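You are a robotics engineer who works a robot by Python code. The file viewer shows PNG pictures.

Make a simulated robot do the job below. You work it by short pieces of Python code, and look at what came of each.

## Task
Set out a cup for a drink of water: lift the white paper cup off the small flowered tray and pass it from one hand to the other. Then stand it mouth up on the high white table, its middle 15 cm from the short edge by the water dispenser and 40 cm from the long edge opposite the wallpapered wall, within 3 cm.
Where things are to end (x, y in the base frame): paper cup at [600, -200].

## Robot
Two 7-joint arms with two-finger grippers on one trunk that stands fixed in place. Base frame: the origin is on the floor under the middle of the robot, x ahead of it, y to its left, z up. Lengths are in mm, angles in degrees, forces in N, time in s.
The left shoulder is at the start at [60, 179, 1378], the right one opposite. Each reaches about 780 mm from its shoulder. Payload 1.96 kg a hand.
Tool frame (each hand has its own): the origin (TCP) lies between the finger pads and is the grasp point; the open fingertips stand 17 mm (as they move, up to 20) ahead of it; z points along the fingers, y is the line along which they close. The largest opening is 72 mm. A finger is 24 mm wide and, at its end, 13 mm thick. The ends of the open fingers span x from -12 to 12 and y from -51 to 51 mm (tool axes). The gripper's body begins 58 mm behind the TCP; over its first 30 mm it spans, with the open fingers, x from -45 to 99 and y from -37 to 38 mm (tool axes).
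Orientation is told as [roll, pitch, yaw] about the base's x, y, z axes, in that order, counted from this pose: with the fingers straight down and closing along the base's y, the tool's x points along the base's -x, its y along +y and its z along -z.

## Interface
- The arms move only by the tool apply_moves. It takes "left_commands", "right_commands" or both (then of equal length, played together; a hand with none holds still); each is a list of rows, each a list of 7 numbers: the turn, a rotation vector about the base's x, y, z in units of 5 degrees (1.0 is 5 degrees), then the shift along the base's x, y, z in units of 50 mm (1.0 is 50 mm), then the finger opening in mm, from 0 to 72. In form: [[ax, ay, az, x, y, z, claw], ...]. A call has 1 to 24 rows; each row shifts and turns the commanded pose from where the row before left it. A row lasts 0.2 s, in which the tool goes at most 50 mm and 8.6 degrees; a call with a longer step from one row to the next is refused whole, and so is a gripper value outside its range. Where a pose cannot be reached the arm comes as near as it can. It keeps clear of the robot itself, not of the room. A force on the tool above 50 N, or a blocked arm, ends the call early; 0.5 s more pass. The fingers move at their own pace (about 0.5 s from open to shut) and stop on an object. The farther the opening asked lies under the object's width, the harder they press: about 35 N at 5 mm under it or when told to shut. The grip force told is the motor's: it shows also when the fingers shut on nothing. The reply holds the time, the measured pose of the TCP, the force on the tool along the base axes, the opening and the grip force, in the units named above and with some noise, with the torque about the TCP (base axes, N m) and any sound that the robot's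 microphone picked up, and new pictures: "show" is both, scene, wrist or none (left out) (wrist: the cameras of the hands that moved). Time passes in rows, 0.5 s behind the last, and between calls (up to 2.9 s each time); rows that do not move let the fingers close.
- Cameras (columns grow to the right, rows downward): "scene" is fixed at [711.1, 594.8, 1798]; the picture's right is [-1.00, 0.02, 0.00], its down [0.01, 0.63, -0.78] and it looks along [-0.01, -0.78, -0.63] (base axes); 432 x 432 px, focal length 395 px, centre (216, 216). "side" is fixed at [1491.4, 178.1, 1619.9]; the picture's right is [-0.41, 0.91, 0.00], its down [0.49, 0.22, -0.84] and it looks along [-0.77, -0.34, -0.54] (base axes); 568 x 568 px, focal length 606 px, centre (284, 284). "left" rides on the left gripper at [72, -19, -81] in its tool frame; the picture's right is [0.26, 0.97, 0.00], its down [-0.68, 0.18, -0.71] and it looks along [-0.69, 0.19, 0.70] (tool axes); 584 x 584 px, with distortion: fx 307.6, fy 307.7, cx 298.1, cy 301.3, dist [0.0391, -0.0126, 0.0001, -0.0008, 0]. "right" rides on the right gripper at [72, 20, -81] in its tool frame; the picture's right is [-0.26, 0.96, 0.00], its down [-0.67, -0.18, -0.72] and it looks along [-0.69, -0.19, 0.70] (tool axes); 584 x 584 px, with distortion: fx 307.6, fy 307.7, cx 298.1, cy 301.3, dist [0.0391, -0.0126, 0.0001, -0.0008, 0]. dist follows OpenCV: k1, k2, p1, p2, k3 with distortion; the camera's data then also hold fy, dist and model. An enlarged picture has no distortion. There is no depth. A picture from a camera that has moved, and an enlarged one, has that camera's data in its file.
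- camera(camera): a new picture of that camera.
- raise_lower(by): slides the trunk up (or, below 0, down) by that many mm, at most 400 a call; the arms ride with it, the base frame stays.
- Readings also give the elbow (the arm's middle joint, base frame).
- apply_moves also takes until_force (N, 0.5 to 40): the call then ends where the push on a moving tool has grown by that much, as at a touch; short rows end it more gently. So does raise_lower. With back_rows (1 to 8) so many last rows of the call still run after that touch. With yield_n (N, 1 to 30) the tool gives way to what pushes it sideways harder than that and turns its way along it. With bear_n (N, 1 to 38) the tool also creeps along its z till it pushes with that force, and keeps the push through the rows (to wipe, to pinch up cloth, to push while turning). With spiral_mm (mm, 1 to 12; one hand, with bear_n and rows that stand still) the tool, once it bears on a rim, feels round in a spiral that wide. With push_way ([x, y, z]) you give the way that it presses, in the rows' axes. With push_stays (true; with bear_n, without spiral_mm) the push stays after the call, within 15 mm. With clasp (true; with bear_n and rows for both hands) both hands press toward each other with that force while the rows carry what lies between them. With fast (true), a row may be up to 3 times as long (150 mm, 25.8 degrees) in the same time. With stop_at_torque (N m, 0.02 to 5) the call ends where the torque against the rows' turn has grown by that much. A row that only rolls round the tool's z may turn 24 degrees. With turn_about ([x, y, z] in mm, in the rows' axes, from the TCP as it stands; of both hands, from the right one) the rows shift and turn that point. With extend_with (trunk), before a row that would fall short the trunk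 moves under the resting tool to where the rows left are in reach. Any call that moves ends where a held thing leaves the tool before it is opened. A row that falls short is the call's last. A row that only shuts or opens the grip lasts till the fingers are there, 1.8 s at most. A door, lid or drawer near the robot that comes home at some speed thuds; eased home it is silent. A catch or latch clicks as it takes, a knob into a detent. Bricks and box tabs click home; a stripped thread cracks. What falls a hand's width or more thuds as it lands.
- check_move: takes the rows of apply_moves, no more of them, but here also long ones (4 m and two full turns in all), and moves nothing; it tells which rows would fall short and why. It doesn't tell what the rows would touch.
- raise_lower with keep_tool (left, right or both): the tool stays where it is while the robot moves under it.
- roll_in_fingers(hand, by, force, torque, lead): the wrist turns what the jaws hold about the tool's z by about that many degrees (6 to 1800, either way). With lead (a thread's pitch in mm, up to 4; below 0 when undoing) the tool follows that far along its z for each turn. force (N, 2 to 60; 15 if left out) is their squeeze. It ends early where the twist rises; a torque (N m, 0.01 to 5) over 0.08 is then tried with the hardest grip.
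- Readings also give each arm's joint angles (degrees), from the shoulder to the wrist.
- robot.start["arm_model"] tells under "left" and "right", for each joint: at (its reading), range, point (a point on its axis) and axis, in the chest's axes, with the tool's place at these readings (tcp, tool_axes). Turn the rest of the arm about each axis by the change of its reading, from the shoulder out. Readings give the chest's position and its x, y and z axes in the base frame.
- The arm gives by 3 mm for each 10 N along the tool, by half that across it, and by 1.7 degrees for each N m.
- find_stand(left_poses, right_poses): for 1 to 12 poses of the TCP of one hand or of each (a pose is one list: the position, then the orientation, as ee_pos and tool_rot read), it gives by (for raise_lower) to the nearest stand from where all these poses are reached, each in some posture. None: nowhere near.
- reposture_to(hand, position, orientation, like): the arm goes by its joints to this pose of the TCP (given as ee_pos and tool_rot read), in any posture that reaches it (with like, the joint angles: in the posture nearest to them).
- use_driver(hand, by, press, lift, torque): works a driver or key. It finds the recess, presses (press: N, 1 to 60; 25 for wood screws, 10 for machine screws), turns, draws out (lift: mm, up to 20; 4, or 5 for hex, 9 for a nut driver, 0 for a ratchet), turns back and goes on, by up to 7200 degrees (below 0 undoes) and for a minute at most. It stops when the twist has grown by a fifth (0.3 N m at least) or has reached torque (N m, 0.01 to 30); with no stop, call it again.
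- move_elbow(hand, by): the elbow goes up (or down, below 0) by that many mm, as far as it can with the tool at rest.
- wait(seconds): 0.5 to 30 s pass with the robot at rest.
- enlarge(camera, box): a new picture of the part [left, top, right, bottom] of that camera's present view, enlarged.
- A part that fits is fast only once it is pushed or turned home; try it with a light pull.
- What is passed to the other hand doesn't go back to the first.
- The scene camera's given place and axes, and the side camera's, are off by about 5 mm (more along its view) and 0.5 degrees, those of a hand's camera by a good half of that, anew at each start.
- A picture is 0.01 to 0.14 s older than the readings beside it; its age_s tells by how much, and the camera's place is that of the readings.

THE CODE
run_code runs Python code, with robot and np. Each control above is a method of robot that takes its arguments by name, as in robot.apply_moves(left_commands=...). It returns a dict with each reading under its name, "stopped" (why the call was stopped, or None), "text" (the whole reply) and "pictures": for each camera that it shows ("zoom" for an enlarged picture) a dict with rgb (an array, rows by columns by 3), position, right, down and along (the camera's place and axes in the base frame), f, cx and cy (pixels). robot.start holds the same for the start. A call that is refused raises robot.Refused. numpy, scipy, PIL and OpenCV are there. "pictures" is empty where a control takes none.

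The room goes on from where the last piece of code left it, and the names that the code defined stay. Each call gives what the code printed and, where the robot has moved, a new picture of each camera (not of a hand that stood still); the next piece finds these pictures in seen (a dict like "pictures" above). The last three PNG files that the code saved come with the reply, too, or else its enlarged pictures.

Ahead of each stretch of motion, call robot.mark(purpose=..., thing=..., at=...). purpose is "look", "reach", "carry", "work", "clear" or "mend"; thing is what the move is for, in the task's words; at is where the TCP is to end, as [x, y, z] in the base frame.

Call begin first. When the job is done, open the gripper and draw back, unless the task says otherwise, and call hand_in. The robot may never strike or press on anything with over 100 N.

Request:
begin()

```text
The code runs in /workdir/runs/start0.
time_s: 0.0
left_ee_pos: [336.7, -53.1, 1291.0]
left_tool_rot: [0.0, 0.0, 0.0]
left_contact_force: [0.1, -0.4, 0.2]
left_moment: [0.03, -0.02, -0.04]
left_grip_width: 72.1
left_gripper_force: 0.1
left_joint angles: [-38.4, 11.2, 1.7, 115.0, -0.4, 53.8, 40.2]
left_elbow: [128.1, 126.3, 1638.5]
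right_ee_pos: [251.8, -380.0, 1304.7]
right_tool_rot: [0.1, 0.0, -0.1]
right_contact_force: [0.1, -0.9, -0.5]
right_moment: [0.0, -0.02, 0.01]
right_grip_width: 72.0
right_gripper_force: 0.2
right_joint angles: [55.7, -6.6, 9.0, 132.3, 1.3, 54.2, -47.5]
right_elbow: [68.6, -178.8, 1650.4]
trunk travel left (down, up): [-923.0, 67.0]
chest position: [1.3, 0.1, 1377.5]
chest axes: [[1.0, -0.0004, -0.0008], [0.0004, 1.0, 0.001], [0.0008, -0.001, 1.0]]
at 0 s; pictures: scene, right, left, side
```

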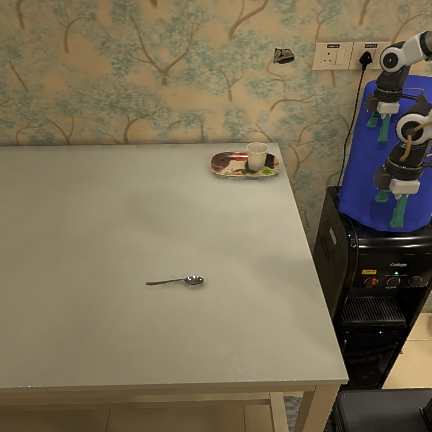

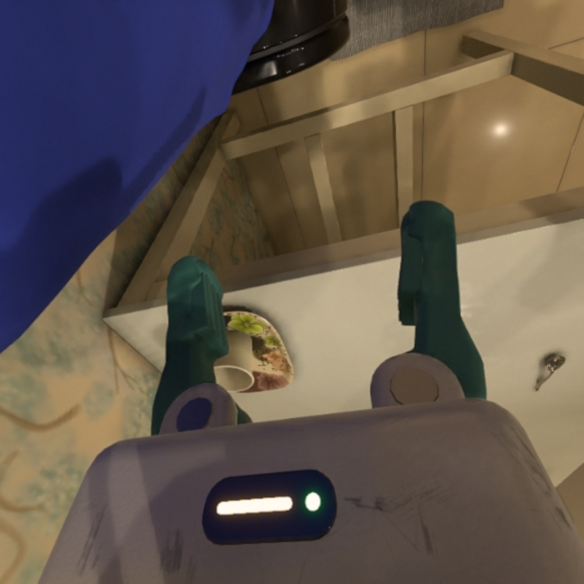

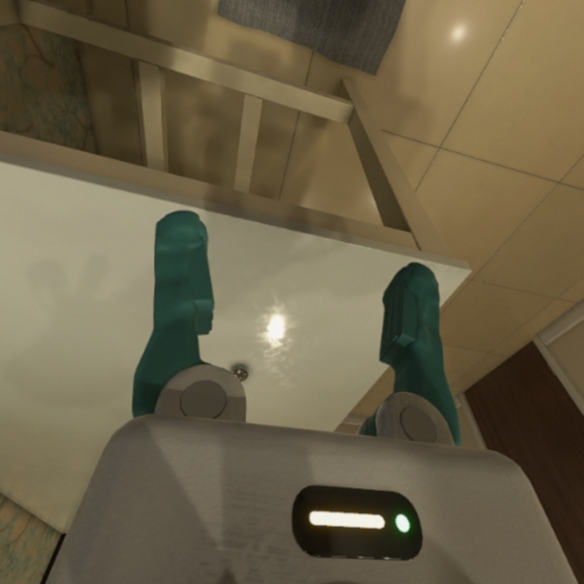

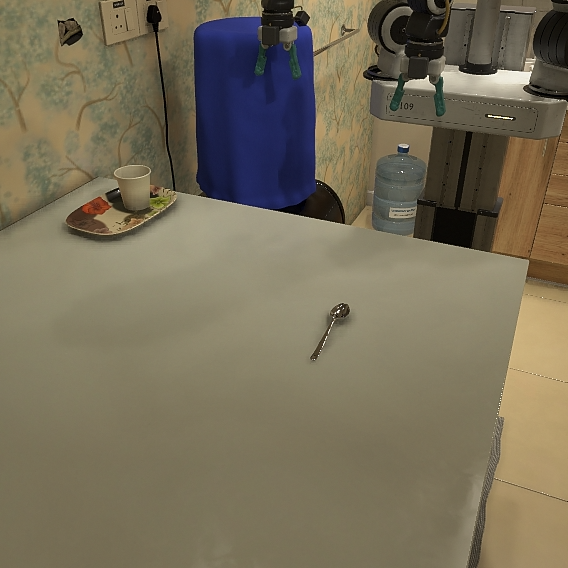

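```python
import json
from PIL import Image
print({k:(v if k not in('pictures','text') else None) for k,v in robot.start.items()})
for k,p in robot.start['pictures'].items():
    print(k,{a:b for a,b in p.items() if a!='rgb'})
z1=robot.enlarge(camera='scene',box=[200,120,296,216-0])['pictures']['zoom']
z2=robot.enlarge(camera='side',box=[60,140,190,270])['pictures']['zoom']
z3=robot.enlarge(camera='right',box=[180,290,310,420])['pictures']['zoom']
for z in (z1,z2,z3): print({a:b for a,b in z.items() if a!='rgb'}, z['rgb'].shape)
```

```text
{'stopped': None, 'text': None, 'time_s': 0.0, 'left_ee_pos': [336.7, -53.1, 1291.0], 'left_tool_rot': [0.0, 0.0, 0.0], 'left_contact_force': [0.1, -0.4, 0.2], 'left_moment': [0.03, -0.02, -0.04], 'left_grip_width': 72.1, 'left_gripper_force': 0.1, 'left_joint angles': [-38.4, 11.2, 1.7, 115.0, -0.4, 53.8, 40.2], 'left_elbow': [128.1, 126.3, 1638.5], 'right_ee_pos': [251.8, -380.0, 1304.7], 'right_tool_rot': [0.1, 0.0, -0.1], 'right_contact_force': [0.1, -0.9, -0.5], 'right_moment': [0.0, -0.02, 0.01], 'right_grip_width': 72.0, 'right_gripper_force': 0.2, 'right_joint angles': [55.7, -6.6, 9.0, 132.3, 1.3, 54.2, -47.5], 'right_elbow': [68.6, -178.8, 1650.4], 'trunk travel left (down, up)': [-923.0, 67.0], 'chest position': [1.3, 0.1, 1377.5], 'chest axes': [[1.0, -0.0004, -0.0008], [0.0004, 1.0, 0.001], [0.0008, -0.001, 1.0]], 'pictures': None, 'arm_model': {'left': {'at': [-38.37, 11.21, 1.65, 115.03, -0.39, 53.76, 40.19], 'range': [[-129.0, 129.0], [-18.0, 155.0], [-147.0, 147.0], [2.0, 147.0], [-164.0, 164.0], [-115.0, 55.0], [-172.0, 172.0]], 'point': [[59.0, 179.8, -99.7], [58.9, 179.9, 0.3], [71.2, 170.2, 79.7], [125.8, 125.8, 258.4], [203.3, 60.5, 227.2], [334.5, -50.5, 101.6], [334.6, -50.5, 31.6]], 'axis': [[-0.0008, 0.001,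 1.0], [0.6207, 0.7841, -0.0003], [-0.1517, 0.1197, -0.9811], [0.6426, 0.7662, -0.0058], [-0.6163, 0.5214, 0.5901], [0.6456, 0.7636, -0.0004], [-0.0007, 0.0011, 1.0]], 'slides': [False, False, False, False, False, False, False], 'tcp': [334.6, -50.7, -86.4], 'tool_axes': [[-1.0, 0.0004, -0.0007], [0.0004, 1.0, -0.0011], [0.0007, -0.0011, -1.0]]}, 'right': {'at': [55.67, -6.6, 8.97, 132.34, 1.27, 54.18, -47.5], 'range': [[-129.0, 129.0], [-18.0, 155.0], [-147.0, 147.0], [2.0, 147.0], [-164.0, 164.0], [-115.0, 55.0], [-172.0, 172.0]], 'point': [[59.0, -177.3, -99.4], [58.9, -177.2, 0.6], [53.6, -169.4, 81.0], [64.8, -176.3, 272.7], [133.9, -250.6, 242.2], [250.6, -378.0, 117.8], [250.7, -378.1, 47.8]], 'axis': [[0.0008, -0.001, -1.0], [0.8258, 0.5639, 0.0001], [-0.0656, 0.0958, 0.9932], [0.7284, 0.6849, -0.018], [0.5483, -0.5984, -0.5842], [0.7373, 0.6756, 0.0], [0.0008, -0.0009, -1.0]], 'slides': [False, False, False, False, False, False, False], 'tcp': [250.8, -378.2, -70.2], 'tool_axes': [[-1.0, 0.0001, -0.0008], [0.0001, 1.0, -0.0009], [0.0008, -0.0009, -1.0]]}}}
scene {'position': array([ 711.1,  594.8, 1798. ]), 'right': array([-0.9999,  0.0165,  0.    ]), 'down': array([ 0.0103,  0.6269, -0.7791]), 'along': array([-0.0128, -0.7789, -0.627 ]), 'f': 395.0, 'cx': 216.0, 'cy': 216.0, 'age_s': 0.019}
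right {'position': array([ 180.8, -361.4, 1386.6]), 'right': array([ 0.2619,  0.9651, -0.0014]), 'down': array([ 0.6756, -0.1824,  0.7143]), 'along': array([ 0.6891, -0.1881, -0.6998]), 'f': 307.6, 'cx': 298.1, 'cy': 301.3, 'fy': 307.7, 'dist': array([ 0.0391, -0.0126,  0.0001, -0.0008,  0.    ]), 'model': 'radial', 'age_s': 0.022}
left {'position': array([ 265.2,  -74.6, 1371.1]), 'right': array([-2.613e-01,  9.653e-01,  7.000e-04]), 'down': array([0.6752, 0.1823, 0.7148]), 'along': array([ 0.6899,  0.1873, -0.6993]), 'f': 307.6, 'cx': 298.1, 'cy': 301.3, 'fy': 307.7, 'dist': array([ 0.0391, -0.0126,  0.0001, -0.0008,  0.    ]), 'model': 'radial', 'age_s': 0.033}
side {'position': array([1491.4,  178.1, 1619.9]), 'right': array([-0.4058,  0.914 ,  0.    ]), 'down': array([ 0.49  ,  0.2176, -0.8441]), 'along': array([-0.7715, -0.3425, -0.5362]), 'f': 606.5, 'cx': 284.0, 'cy': 284.0, 'age_s': 0.048}
{'position': array([ 711.1,  594.8, 1798. ]), 'right': array([-0.9999,  0.0165,  0.    ]), 'down': array([ 0.0103,  0.6269, -0.7791]), 'along': array([-0.0128, -0.7789, -0.627 ]), 'f': 1777.6, 'cx': 72.0, 'cy': 432.0, 'age_s': 0.019} (432, 432, 3)
{'position': array([1491.4,  178.1, 1619.9]), 'right': array([-0.4058,  0.914 ,  0.    ]), 'down': array([ 0.49  ,  0.2176, -0.8441]), 'along': array([-0.7715, -0.3425, -0.5362]), 'f': 2650.1, 'cx': 978.7, 'cy': 629.2, 'age_s': 0.048} (568, 568, 3)
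{'position': array([ 180.8, -361.4, 1386.6]), 'right': array([ 0.2619,  0.9651, -0.0014]), 'down': array([ 0.6756, -0.1824,  0.7143]), 'along': array([ 0.6891, -0.1881, -0.6998]), 'f': 1389.8, 'cx': 530.0, 'cy': 50.8, 'age_s': 0.022} (584, 584, 3)
at 0 s; pictures: 002_zoom.png, 003_zoom.png, 004_zoom.png
```

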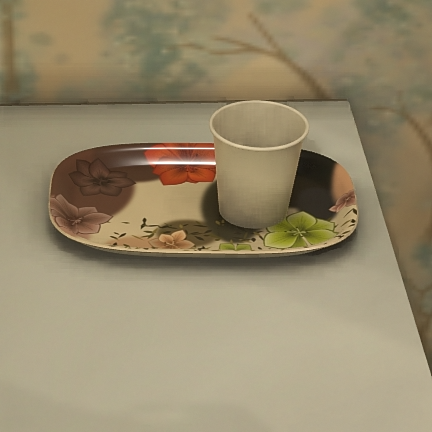

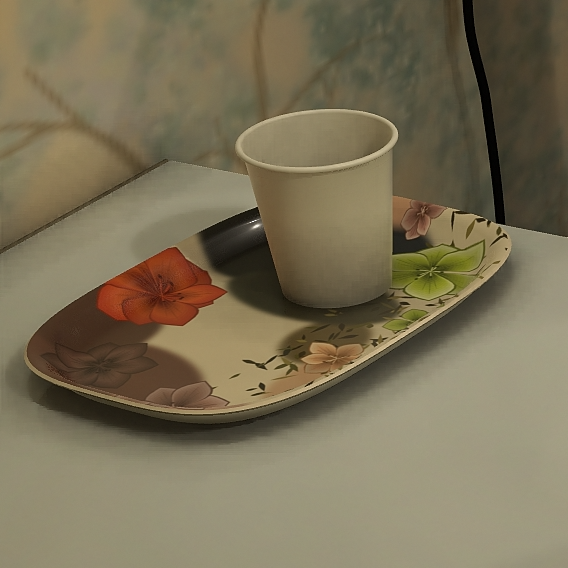

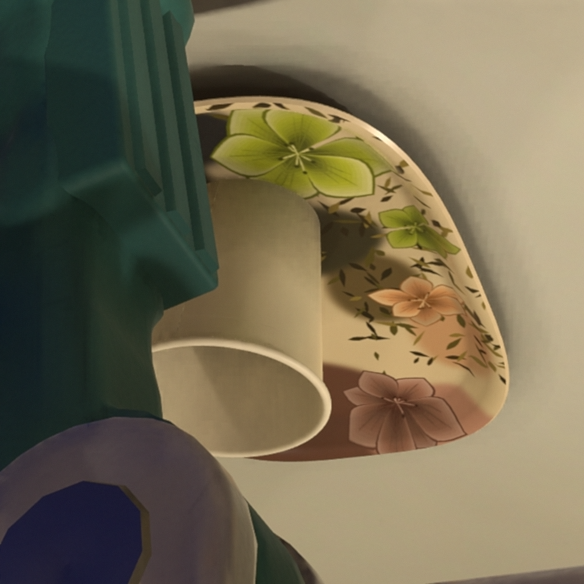

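```python
import cv2
from scipy.optimize import least_squares
from scipy.spatial.transform import Rotation as Rot
P=robot.start['pictures']
def ray(p,u,v):
    if 'dist' in p and p.get('dist') is not None:
        K=np.array([[p['f'],0,p['cx']],[0,p.get('fy',p['f']),p['cy']],[0,0,1]])
        x,y=cv2.undistortPoints(np.array([[[u,v]]],float),K,np.array(p['dist']))[0,0]
    else:
        x=(u-p['cx'])/p['f'];y=(v-p['cy'])/p['f']
    d=np.array(p['along'])+x*np.array(p['right'])+y*np.array(p['down'])
    return np.array(p['position'],float),d/np.linalg.norm(d)
def proj(p,X):
    X=np.atleast_2d(X)-np.array(p['position'])
    z=X@p['along'];x=X@p['right']/z;y=X@p['down']/z
    if 'dist' in p and p.get('dist') is not None:
        k1,k2,p1,p2,k3=p['dist'];r2=x*x+y*y;s=1+k1*r2+k2*r2**2+k3*r2**3
        x,y=x*s+2*p1*x*y+p2*(r2+2*x*x),y*s+p1*(r2+2*y*y)+2*p2*x*y
    return np.c_[p['cx']+p['f']*x,p['cy']+p.get('fy',p['f'])*y]
def tri(*rs):
    A=np.zeros((3,3));b=np.zeros(3)
    for o,d in rs:
        M=np.eye(3)-np.outer(d,d);A+=M;b+=M@o
    X=np.linalg.solve(A,b)
    return X,[np.linalg.norm(np.cross(X-o,d)) for o,d in rs]
def onz(r,z):
    o,d=r;return o+d*(z-o[2])/d[2]
print('rim',tri(ray(z1,259,125),ray(z2,317,141)))
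print('far corner',tri(ray(z1,348,101),ray(z2,166,159),ray(P['right'],104,318)))
print('near corner',tri(ray(P['scene'],348,379),ray(P['side'],528,260),ray(P['left'],471,270)))
print('spoon',tri(ray(P['scene'],194,280),ray(P['side'],340,311),ray(P['left'],240,373),ray(P['right'],553,361)))
print('green',tri(ray(z1,298,232),ray(z2,432,272),ray(z3,298,155)))
print('orange small',tri(ray(z1,174,241),ray(z2,333,357),ray(z3,422,299)))
print('pink',tri(ray(z1,77,218),ray(z2,185,408),ray(z3,397,404)))
a=robot.enlarge(camera='scene',box=[290,330,390,430])['pictures']['zoom']
b=robot.enlarge(camera='side',box=[468,210,568,310])['pictures']['zoom']
c=robot.enlarge(camera='side',box=[180,0,480,300])['pictures']['zoom']
```

```text
rim (array([ 552.862973  , -575.16459825, 1148.83516096]), [np.float64(1.3365134790209912), np.float64(1.3365134790208077)])
far corner (array([ 454.63583859, -752.4413651 , 1070.28407313]), [np.float64(0.6208782801569632), np.float64(5.1993532215819265), np.float64(5.810004090778734)])
near corner (array([ 449.20461129,  198.50735921, 1071.25905527]), [np.float64(1.9372847377939741), np.float64(2.3325035141999315), np.float64(1.3867427079119323)])
spoon (array([ 751.83691619,  -51.87159139, 1078.90686757]), [np.float64(1.8811716365554731), np.float64(3.9162904303316877), np.float64(3.982987114205138), np.float64(4.800590397432245)])
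green (array([ 521.18610852, -540.80663918, 1074.33562347]), [np.float64(1.0362433497331258), np.float64(2.955062168598114), np.float64(3.8094560124303647)])
orange small (array([ 616.73452804, -528.33643394, 1074.64516316]), [np.float64(1.33104003756911), np.float64(4.232414311894519), np.float64(5.2840140483277365)])
pink (array([ 686.94789085, -560.24170446, 1075.82726003]), [np.float64(1.7375424570327882), np.float64(1.7025161169386327), np.float64(2.9153542464640836)])
at 0 s; pictures: 005_zoom.png, 006_zoom.png, 007_zoom.png
```

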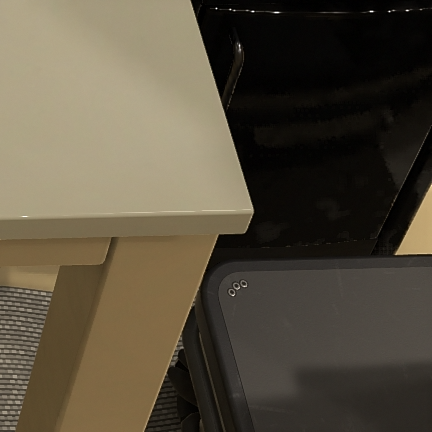

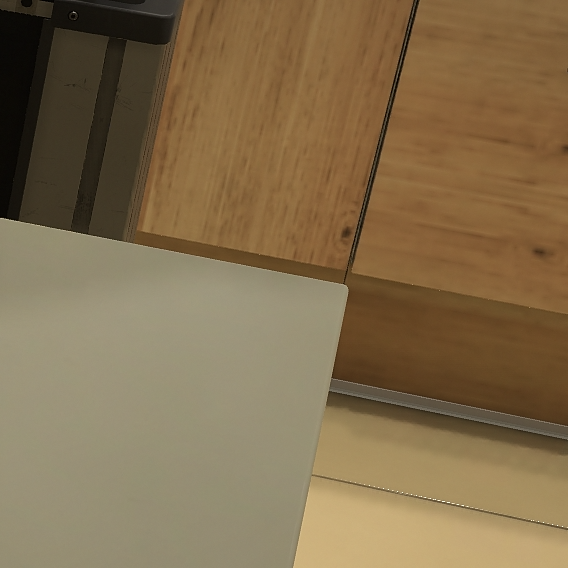

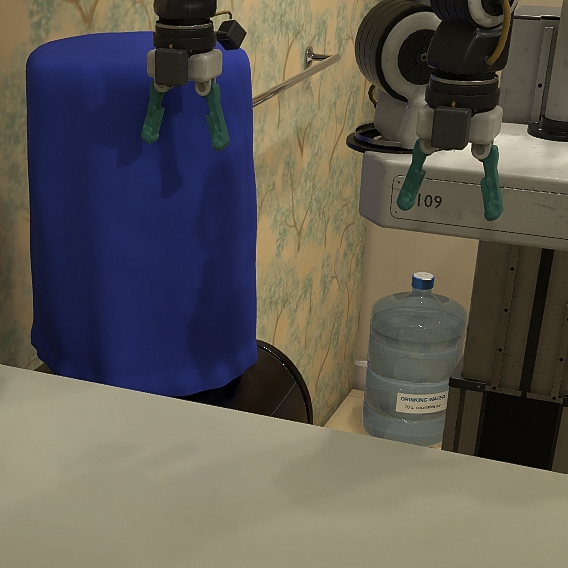

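```python
s1=robot.enlarge(camera='scene',box=[222,120,294,192])['pictures']['zoom']
s2=robot.enlarge(camera='side',box=[85,140,181,236])['pictures']['zoom']
s3=robot.enlarge(camera='scene',box=[282,30,432,260])['pictures']['zoom']
for nm,p in (('a',s1),('b',s2)):
    im=Image.fromarray(p['rgb']).resize((p['rgb'].shape[1]*2,p['rgb'].shape[0]*2),Image.LANCZOS);im.save(nm+'.png')
Image.fromarray(s3['rgb']).save('c.png');print(s3['rgb'].shape,s3['f'],s3['cx'],s3['cy'])
```

```text
(432, 432, 3) 742.0 26.3 349.4
at 0 s; pictures: a.png, b.png, c.png
```

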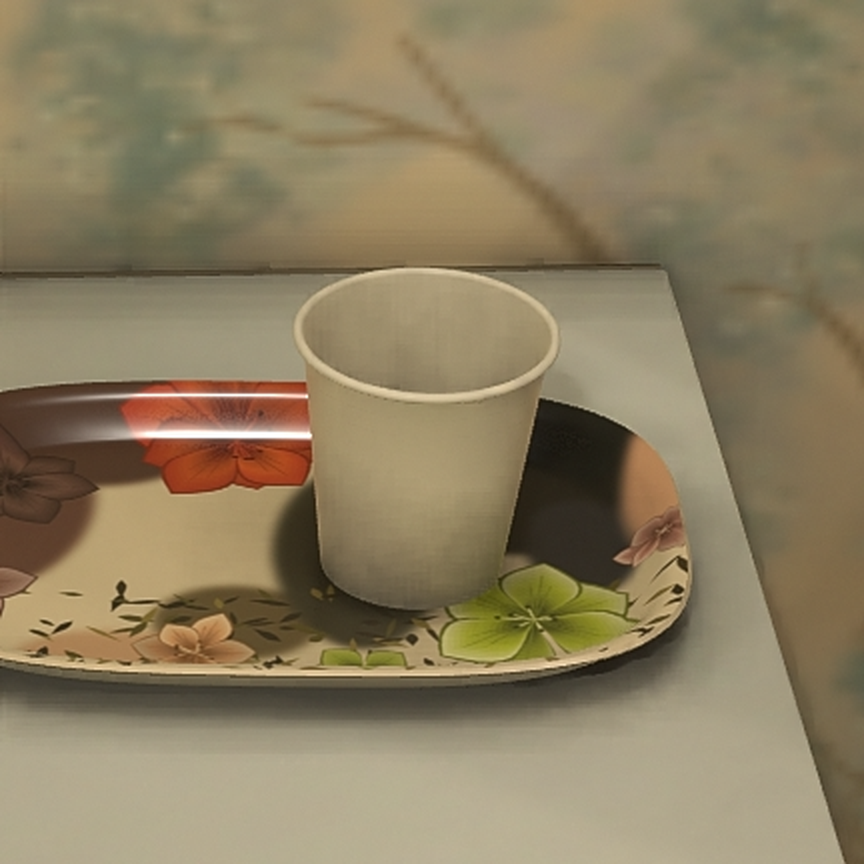

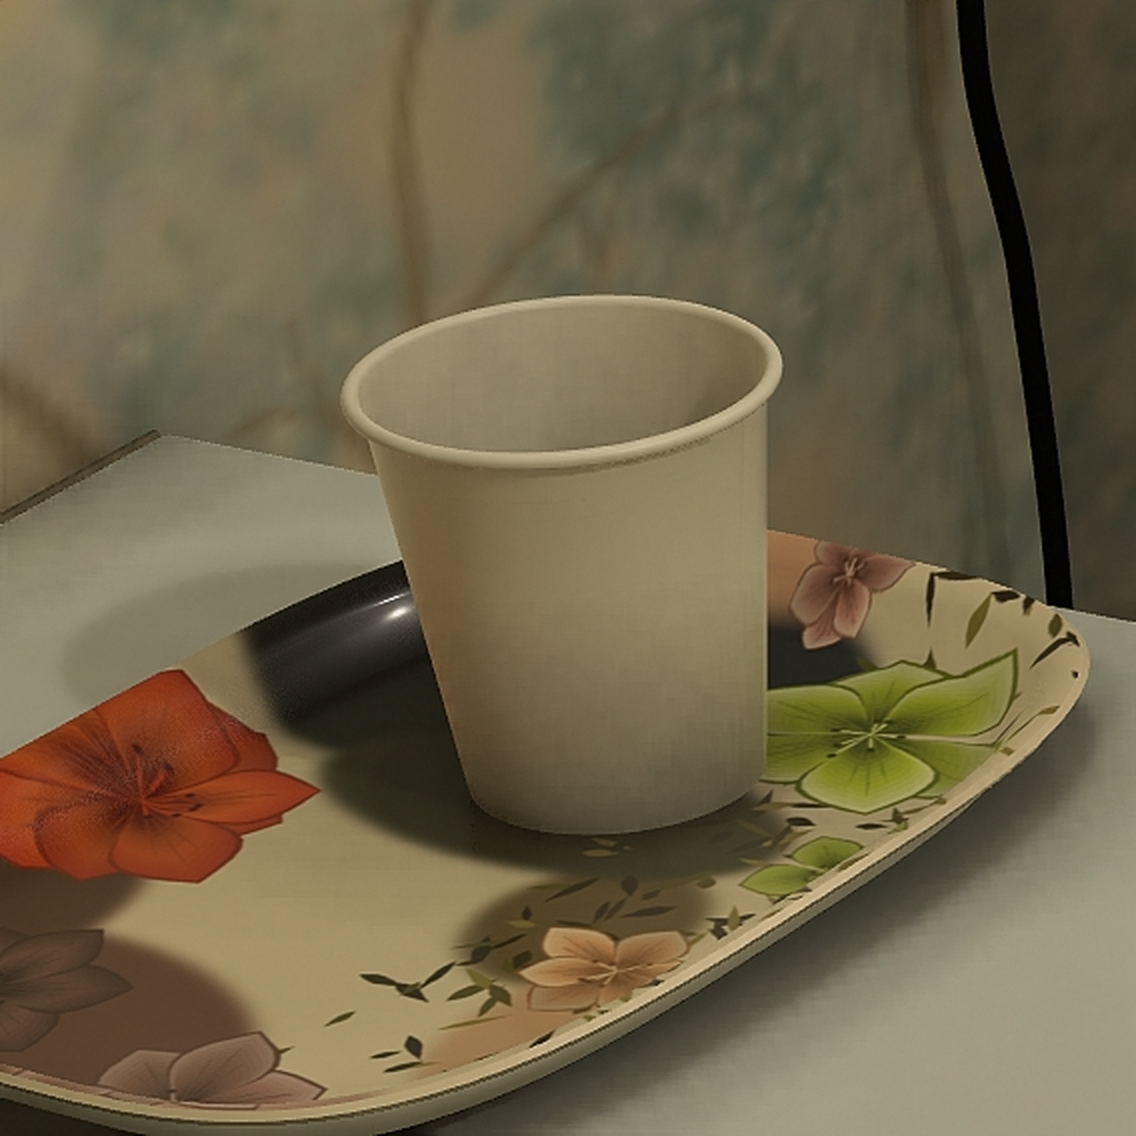

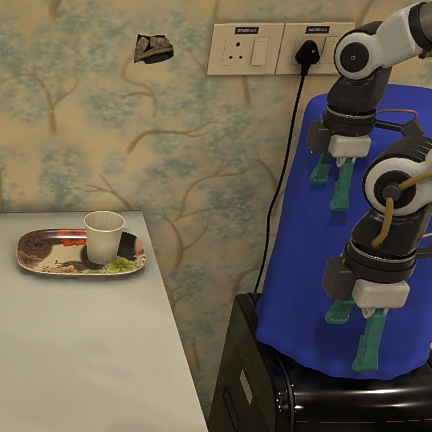

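```python
th=np.linspace(0,2*np.pi,721)
def circ(c,r): return np.c_[c[0]+r*np.cos(th),c[1]+r*np.sin(th),np.full_like(th,c[2])]
def dcurve(p,C,pts):
    q=proj(p,C);return [np.min(np.linalg.norm(q-np.array(t),axis=1))/p['f']*np.linalg.norm(C.mean(0)-p['position']) for t in pts]
rimA=np.array([(294,330),(560,341),(420,267),(430,403)])/2
rimB=np.array([(341,402),(784,362),(595,294),(540,469)])/2
rim3=np.array([(331,405),(200,338),(240,457),(300,441),(300,366)])
botA=np.array([(321,570),(410,610),(360,601),(470,597),(497,575)])/2
botB=np.array([(472,800),(590,835),(520,826),(700,818),(762,780)])/2
bot3=np.array([(240,179),(300,196),(320,222)])
def res(v,use3):
    x,y,zt,zb,rt,rb=v
    T=circ([x,y,zt],rt);B=circ([x,y,zb],rb)
    r=dcurve(s1,T,rimA)+dcurve(s2,T,rimB)+dcurve(s1,B,botA)+dcurve(s2,B,botB)
    if use3: r+=dcurve(z3,T,rim3)+dcurve(z3,B,bot3)
    return r
for u in (0,1):
    s=least_squares(res,[553,-575,1149,1074,37,26],args=(u,),diff_step=1e-4);print(s.x.round(1),np.round(s.fun,1))
# bottle cover
for nm,p,pts in (('side',P['side'],[(195,35),(313,35),(197,185),(316,190),(255,208),(255,17)]),('scene',P['scene'],[(366,90),(339,208),(395,232),(400,75)])):
    for t in pts:
        r=ray(p,*t);print(nm,t,[onz(r,z).round() for z in (1000,1050,1350,1400)])
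print(tri(ray(P['side'],153,15),ray(P['scene'],366,58)))
```

```text
[ 553.2 -574.2 1149.6 1076.5   37.5   26.9] [0.7 0.4 1.  2.  0.8 1.  2.2 0.5 0.6 1.9 2.  0.7 0.1 0.  1.1 1.  1.2 1.7]
[ 551.4 -573.5 1147.2 1079.2   38.6   31.6] [0.1 3.3 0.8 1.  2.2 2.5 3.5 2.8 0.5 1.4 1.7 1.  4.  1.3 0.1 0.2 0.8 3.3
 2.5 1.4 1.6 1.5 2.1 2.8 3.6 1.3]
side (195, 35) [array([-1493., -1672.,  1000.]), array([-1253., -1523.,  1050.]), array([ 192., -627., 1350.]), array([ 433., -478., 1400.])]
side (313, 35) [array([-1751., -1091.,  1000.]), array([-1490.,  -988.,  1050.]), array([  80., -374., 1350.]), array([ 341., -272., 1400.])]
side (197, 185) [array([ 257., -614., 1000.]), array([ 357., -550., 1050.]), array([ 954., -167., 1350.]), array([1054., -103., 1400.])]
side (316, 190) [array([ 163., -323., 1000.]), array([ 270., -283., 1050.]), array([ 913.,  -40., 1350.]), array([1020.,    0., 1400.])]
side (255, 208) [array([ 320., -417., 1000.]), array([ 414., -369., 1050.]), array([ 981.,  -81., 1350.]), array([1076.,  -33., 1400.])]
side (255, 17) [array([-2153., -1637.,  1000.]), array([-1859., -1491.,  1050.]), array([ -96., -612., 1350.]), array([ 198., -466., 1400.])]
scene (366, 90) [array([ -123., -1456.,  1000.]), array([  -71., -1327.,  1050.]), array([ 243., -556., 1350.]), array([ 295., -428., 1400.])]
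scene (339, 208) [array([ 288., -432., 1000.]), array([ 314., -368., 1050.]), array([ 473.,   18., 1350.]), array([ 500.,   83., 1400.])]
scene (395, 232) [array([ 147., -309., 1000.]), array([ 182., -253., 1050.]), array([ 394.,   87., 1350.]), array([ 430.,  144., 1400.])]
scene (400, 75) [array([ -392., -1681.,  1000.]), array([ -323., -1538.,  1050.]), array([  92., -683., 1350.]), array([ 161., -540., 1400.])]
(array([ 194.61988887, -737.76702237, 1387.19920992]), [np.float64(0.16159005609628538), np.float64(0.16159005609660979)])
at 0 s; pictures: none, as the robot has not moved
```

```python
g1=robot.enlarge(camera='side',box=[365,20,465,120])['pictures']['zoom']
g2=robot.enlarge(camera='scene',box=[352,155,432,235])['pictures']['zoom']
g3=robot.enlarge(camera='side',box=[230,0,326,96])['pictures']['zoom']
from PIL import ImageDraw
R0=np.diag([-1.,1,-1])
def Rtool(rot): return Rot.from_euler('xyz',rot,degrees=True).as_matrix()@R0
def rot_of(R): return Rot.from_matrix(R@R0.T).as_euler('xyz',degrees=True)
def overlay(p,curves,name,s=2):
    im=Image.fromarray(p['rgb']).resize((p['rgb'].shape[1]*s,p['rgb'].shape[0]*s),Image.LANCZOS);d=ImageDraw.Draw(im)
    for C in curves:
        q=proj(p,np.array(C,float))*s
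        d.line([tuple(t) for t in q],fill=(255,0,0),width=1)
    im.save(name)
def grid(pos,rot):
    R=Rtool(rot);L=[]
    for y in (-51,-36,0,36,51): L.append([[0,y,-100],[0,y,17]])
    for z in (17,0,-20,-40,-58,-88): L.append([[0,-51,z],[0,51,z]])
    return [np.array(l)@R.T+pos for l in L]
S=robot.start
overlay(g1,grid(S['left_ee_pos'],S['left_tool_rot']),'a.png')
overlay(g2,grid(S['left_ee_pos'],S['left_tool_rot']),'b.png')
overlay(g3,grid(S['right_ee_pos'],S['right_tool_rot']),'c.png')
```

```text
at 0 s; pictures: a.png, b.png, c.png
```

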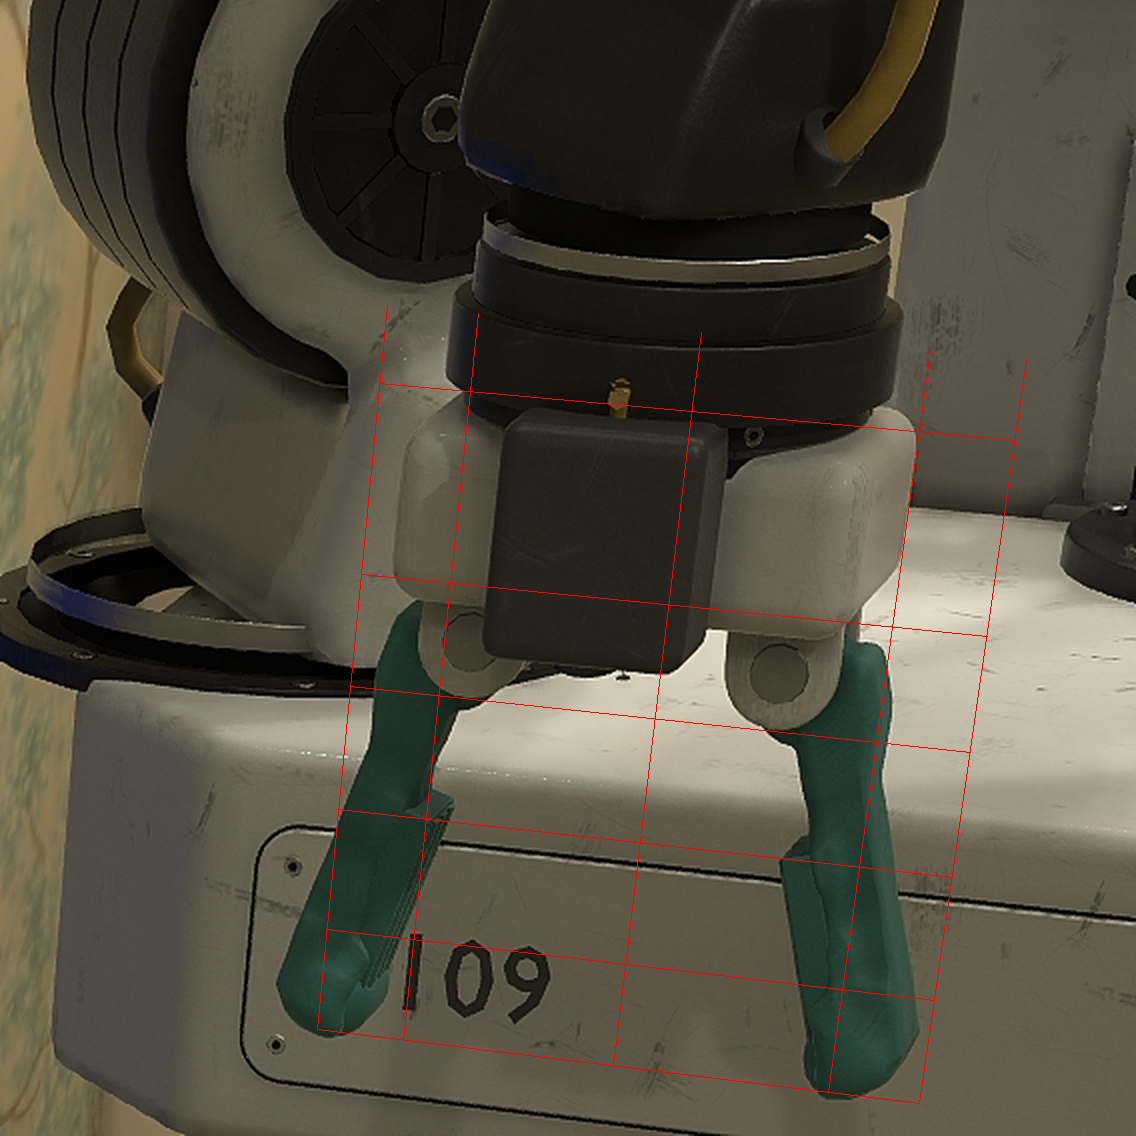

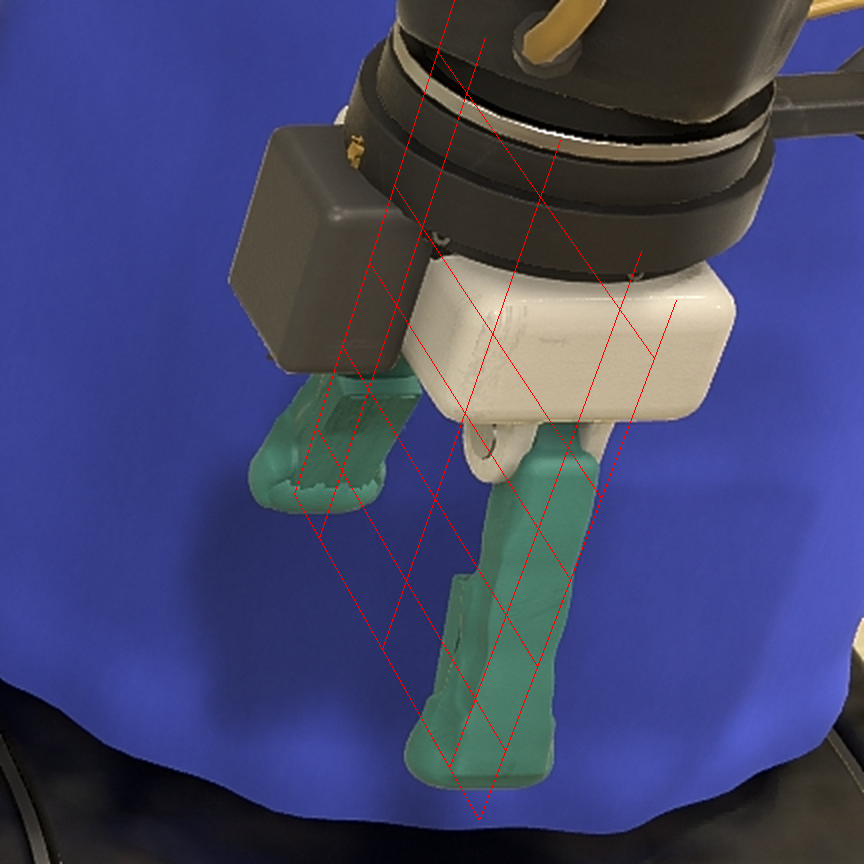

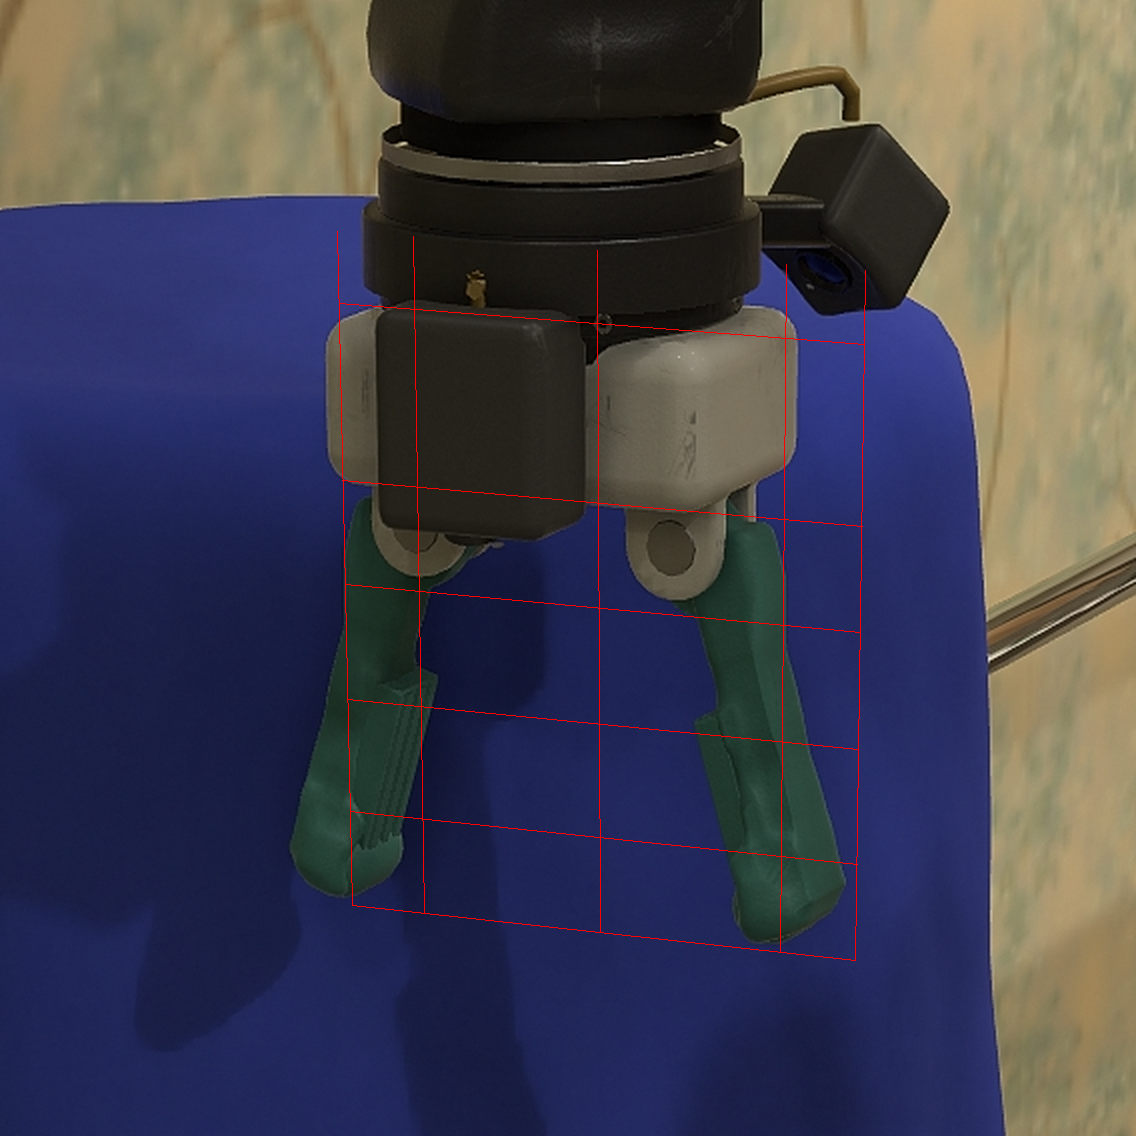

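```python
f1=robot.enlarge(camera='right',box=[320,190,550,420])['pictures']['zoom']
f2=robot.enlarge(camera='right',box=[90,230,310,450])['pictures']['zoom']
f3=robot.enlarge(camera='left',box=[70,200,300,430])['pictures']['zoom']
f4=robot.enlarge(camera='left',box=[300,240,520,460])['pictures']['zoom']
Image.fromarray(np.vstack([np.hstack([f2['rgb'],f1['rgb']]),np.hstack([f3['rgb'],f4['rgb']])])).point(lambda v:int(255*(v/255)**0.6)).save('a.png')
```

```text
at 0 s; pictures: a.png
```

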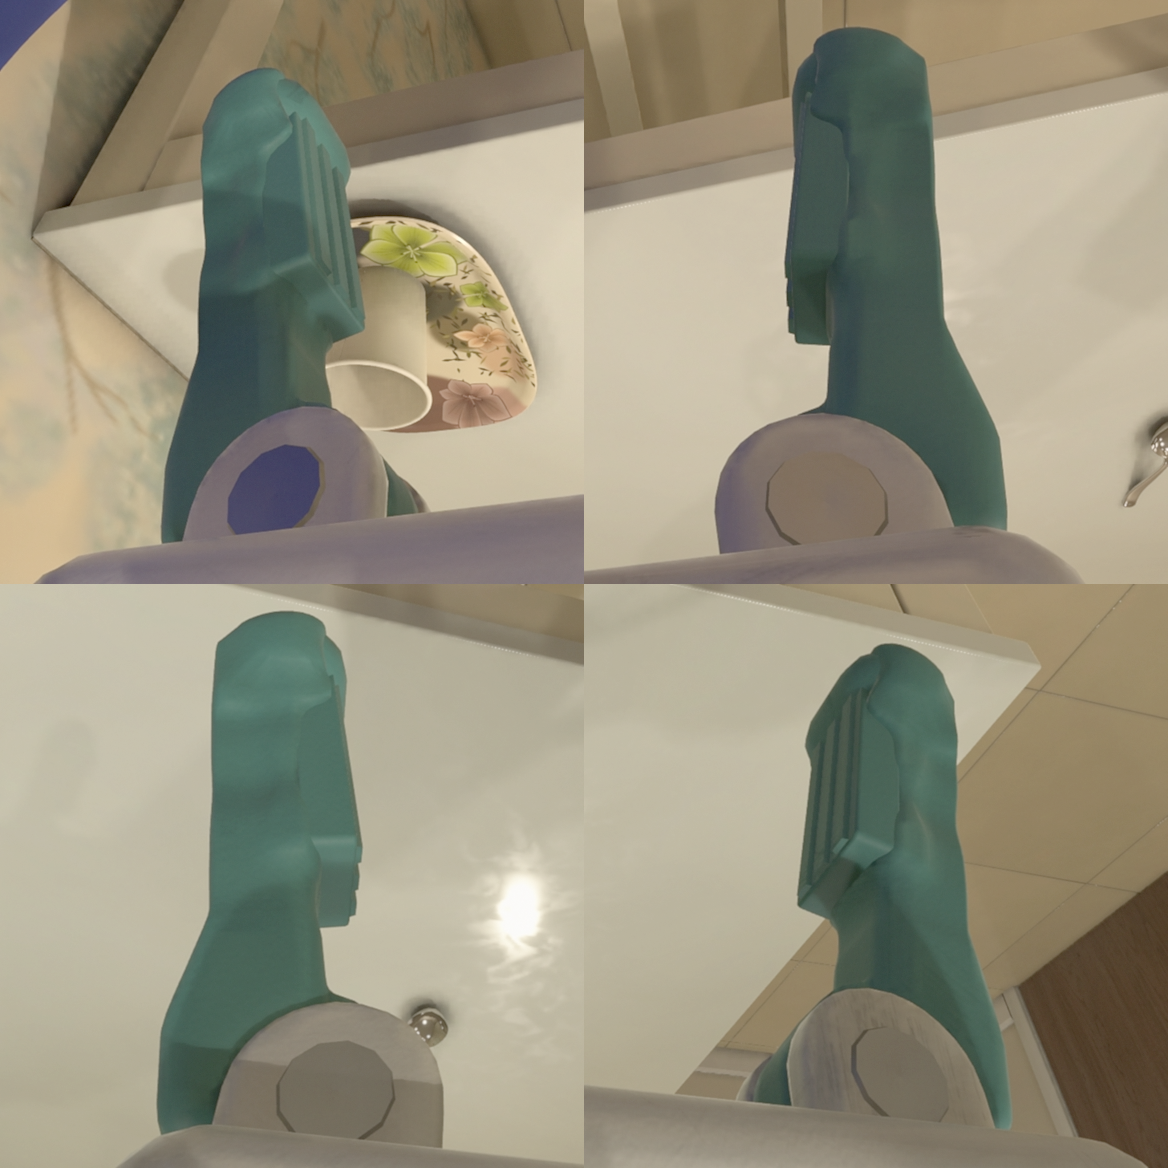

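```python
def tray(p,u,v,hand,S=S):
    o,d=ray(p,u,v);R=Rtool(S[hand+'_tool_rot']);return R.T@(o-S[hand+'_ee_pos']),R.T@d
def mir(r): m=np.array([1,-1,1]);return r[0]*m,r[1]*m
feat={'pivot':[(274,492),(826,499),(335,1093),(900,1075)],
'padback_near':[(311,260),(790,262),(358,847),(846,840)],
'padback_far':[(364,322),(792,335),(354,918),(798,900)],
'padfront_near':[(295,115),(808,95),(331,675),(869,686)],
'tip':[(262,68),(850,28),(290,611),(890,644)]}
for k,(a,b,c,d) in feat.items():
    ra=tray(f2,a[0],a[1],'right');rb=tray(f1,b[0]-584,b[1],'right');rc=tray(f3,c[0],c[1]-584,'left');rd=tray(f4,d[0]-584,d[1]-584,'left')
    print(k,tri(ra,rc)[0].round(1),tri(rb,rd)[0].round(1),'sym',tri(mir(ra),rb)[0].round(1),tri(mir(rc),rd)[0].round(1))
```

```text
pivot [  7.2 -24.7 -49.3] [  6.2  26.8 -48.4] sym [  3.7  27.2 -47.2] [  9.   24.6 -50.1]
padback_near [  5.8 -28.2 -20.3] [  3.3  30.5 -17.9] sym [  2.5  30.7 -16.8] [  6.1  28.2 -20.8]
padback_far [ -8.2 -27.9 -19.4] [ -9.5  30.3 -18.2] sym [-12.9  30.8 -15.3] [ -5.7  27.7 -21.4]
padfront_near [  5.9 -37.3   8.9] [ 6.9 38.7  8.5] sym [ 3.3 39.8 13.1] [ 8.9 36.7  5.3]
tip [  6.6 -45.6  21.4] [ 4.5 48.6 25.1] sym [ 3.3 49.3 27.7] [ 7.1 45.3 19.9]
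at 0 s; pictures: none, as the robot has not moved
```

```python
def Z(cam,cx,cy,w):
    return robot.enlarge(camera=cam,box=[cx-w//2,cy-w//2,cx+w//2,cy+w//2])['pictures']['zoom']
k1=Z('scene',175,281,72);k2=Z('side',330,332,96);k3=Z('right',534,370,98);k4=Z('left',460,270,98);k5=Z('right',120,318,98)
k6=Z('scene',345,56,72);k7=Z('side',125,48,96);k8=Z('left',240,372,98)
def sheet(ps,name,n=2,gam=0.75):
    W=584;rows=(len(ps)+n-1)//n;im=np.zeros((rows*W,n*W,3),np.uint8)
    for i,p in enumerate(ps):
        r=p['rgb'];im[(i//n)*W:(i//n)*W+r.shape[0],(i%n)*W:(i%n)*W+r.shape[1]]=r
    Image.fromarray(im).point(lambda v:int(255*(v/255)**gam)).save(name)
sheet([k1,k2,k3,k8],'a.png');sheet([k4,k5,k6,k7],'b.png')
ka=robot.enlarge(camera='scene',box=[290,330,390,430])['pictures']['zoom']
kb=robot.enlarge(camera='side',box=[468,210,568,310])['pictures']['zoom']
```

```text
at 0 s; pictures: a.png, b.png
```

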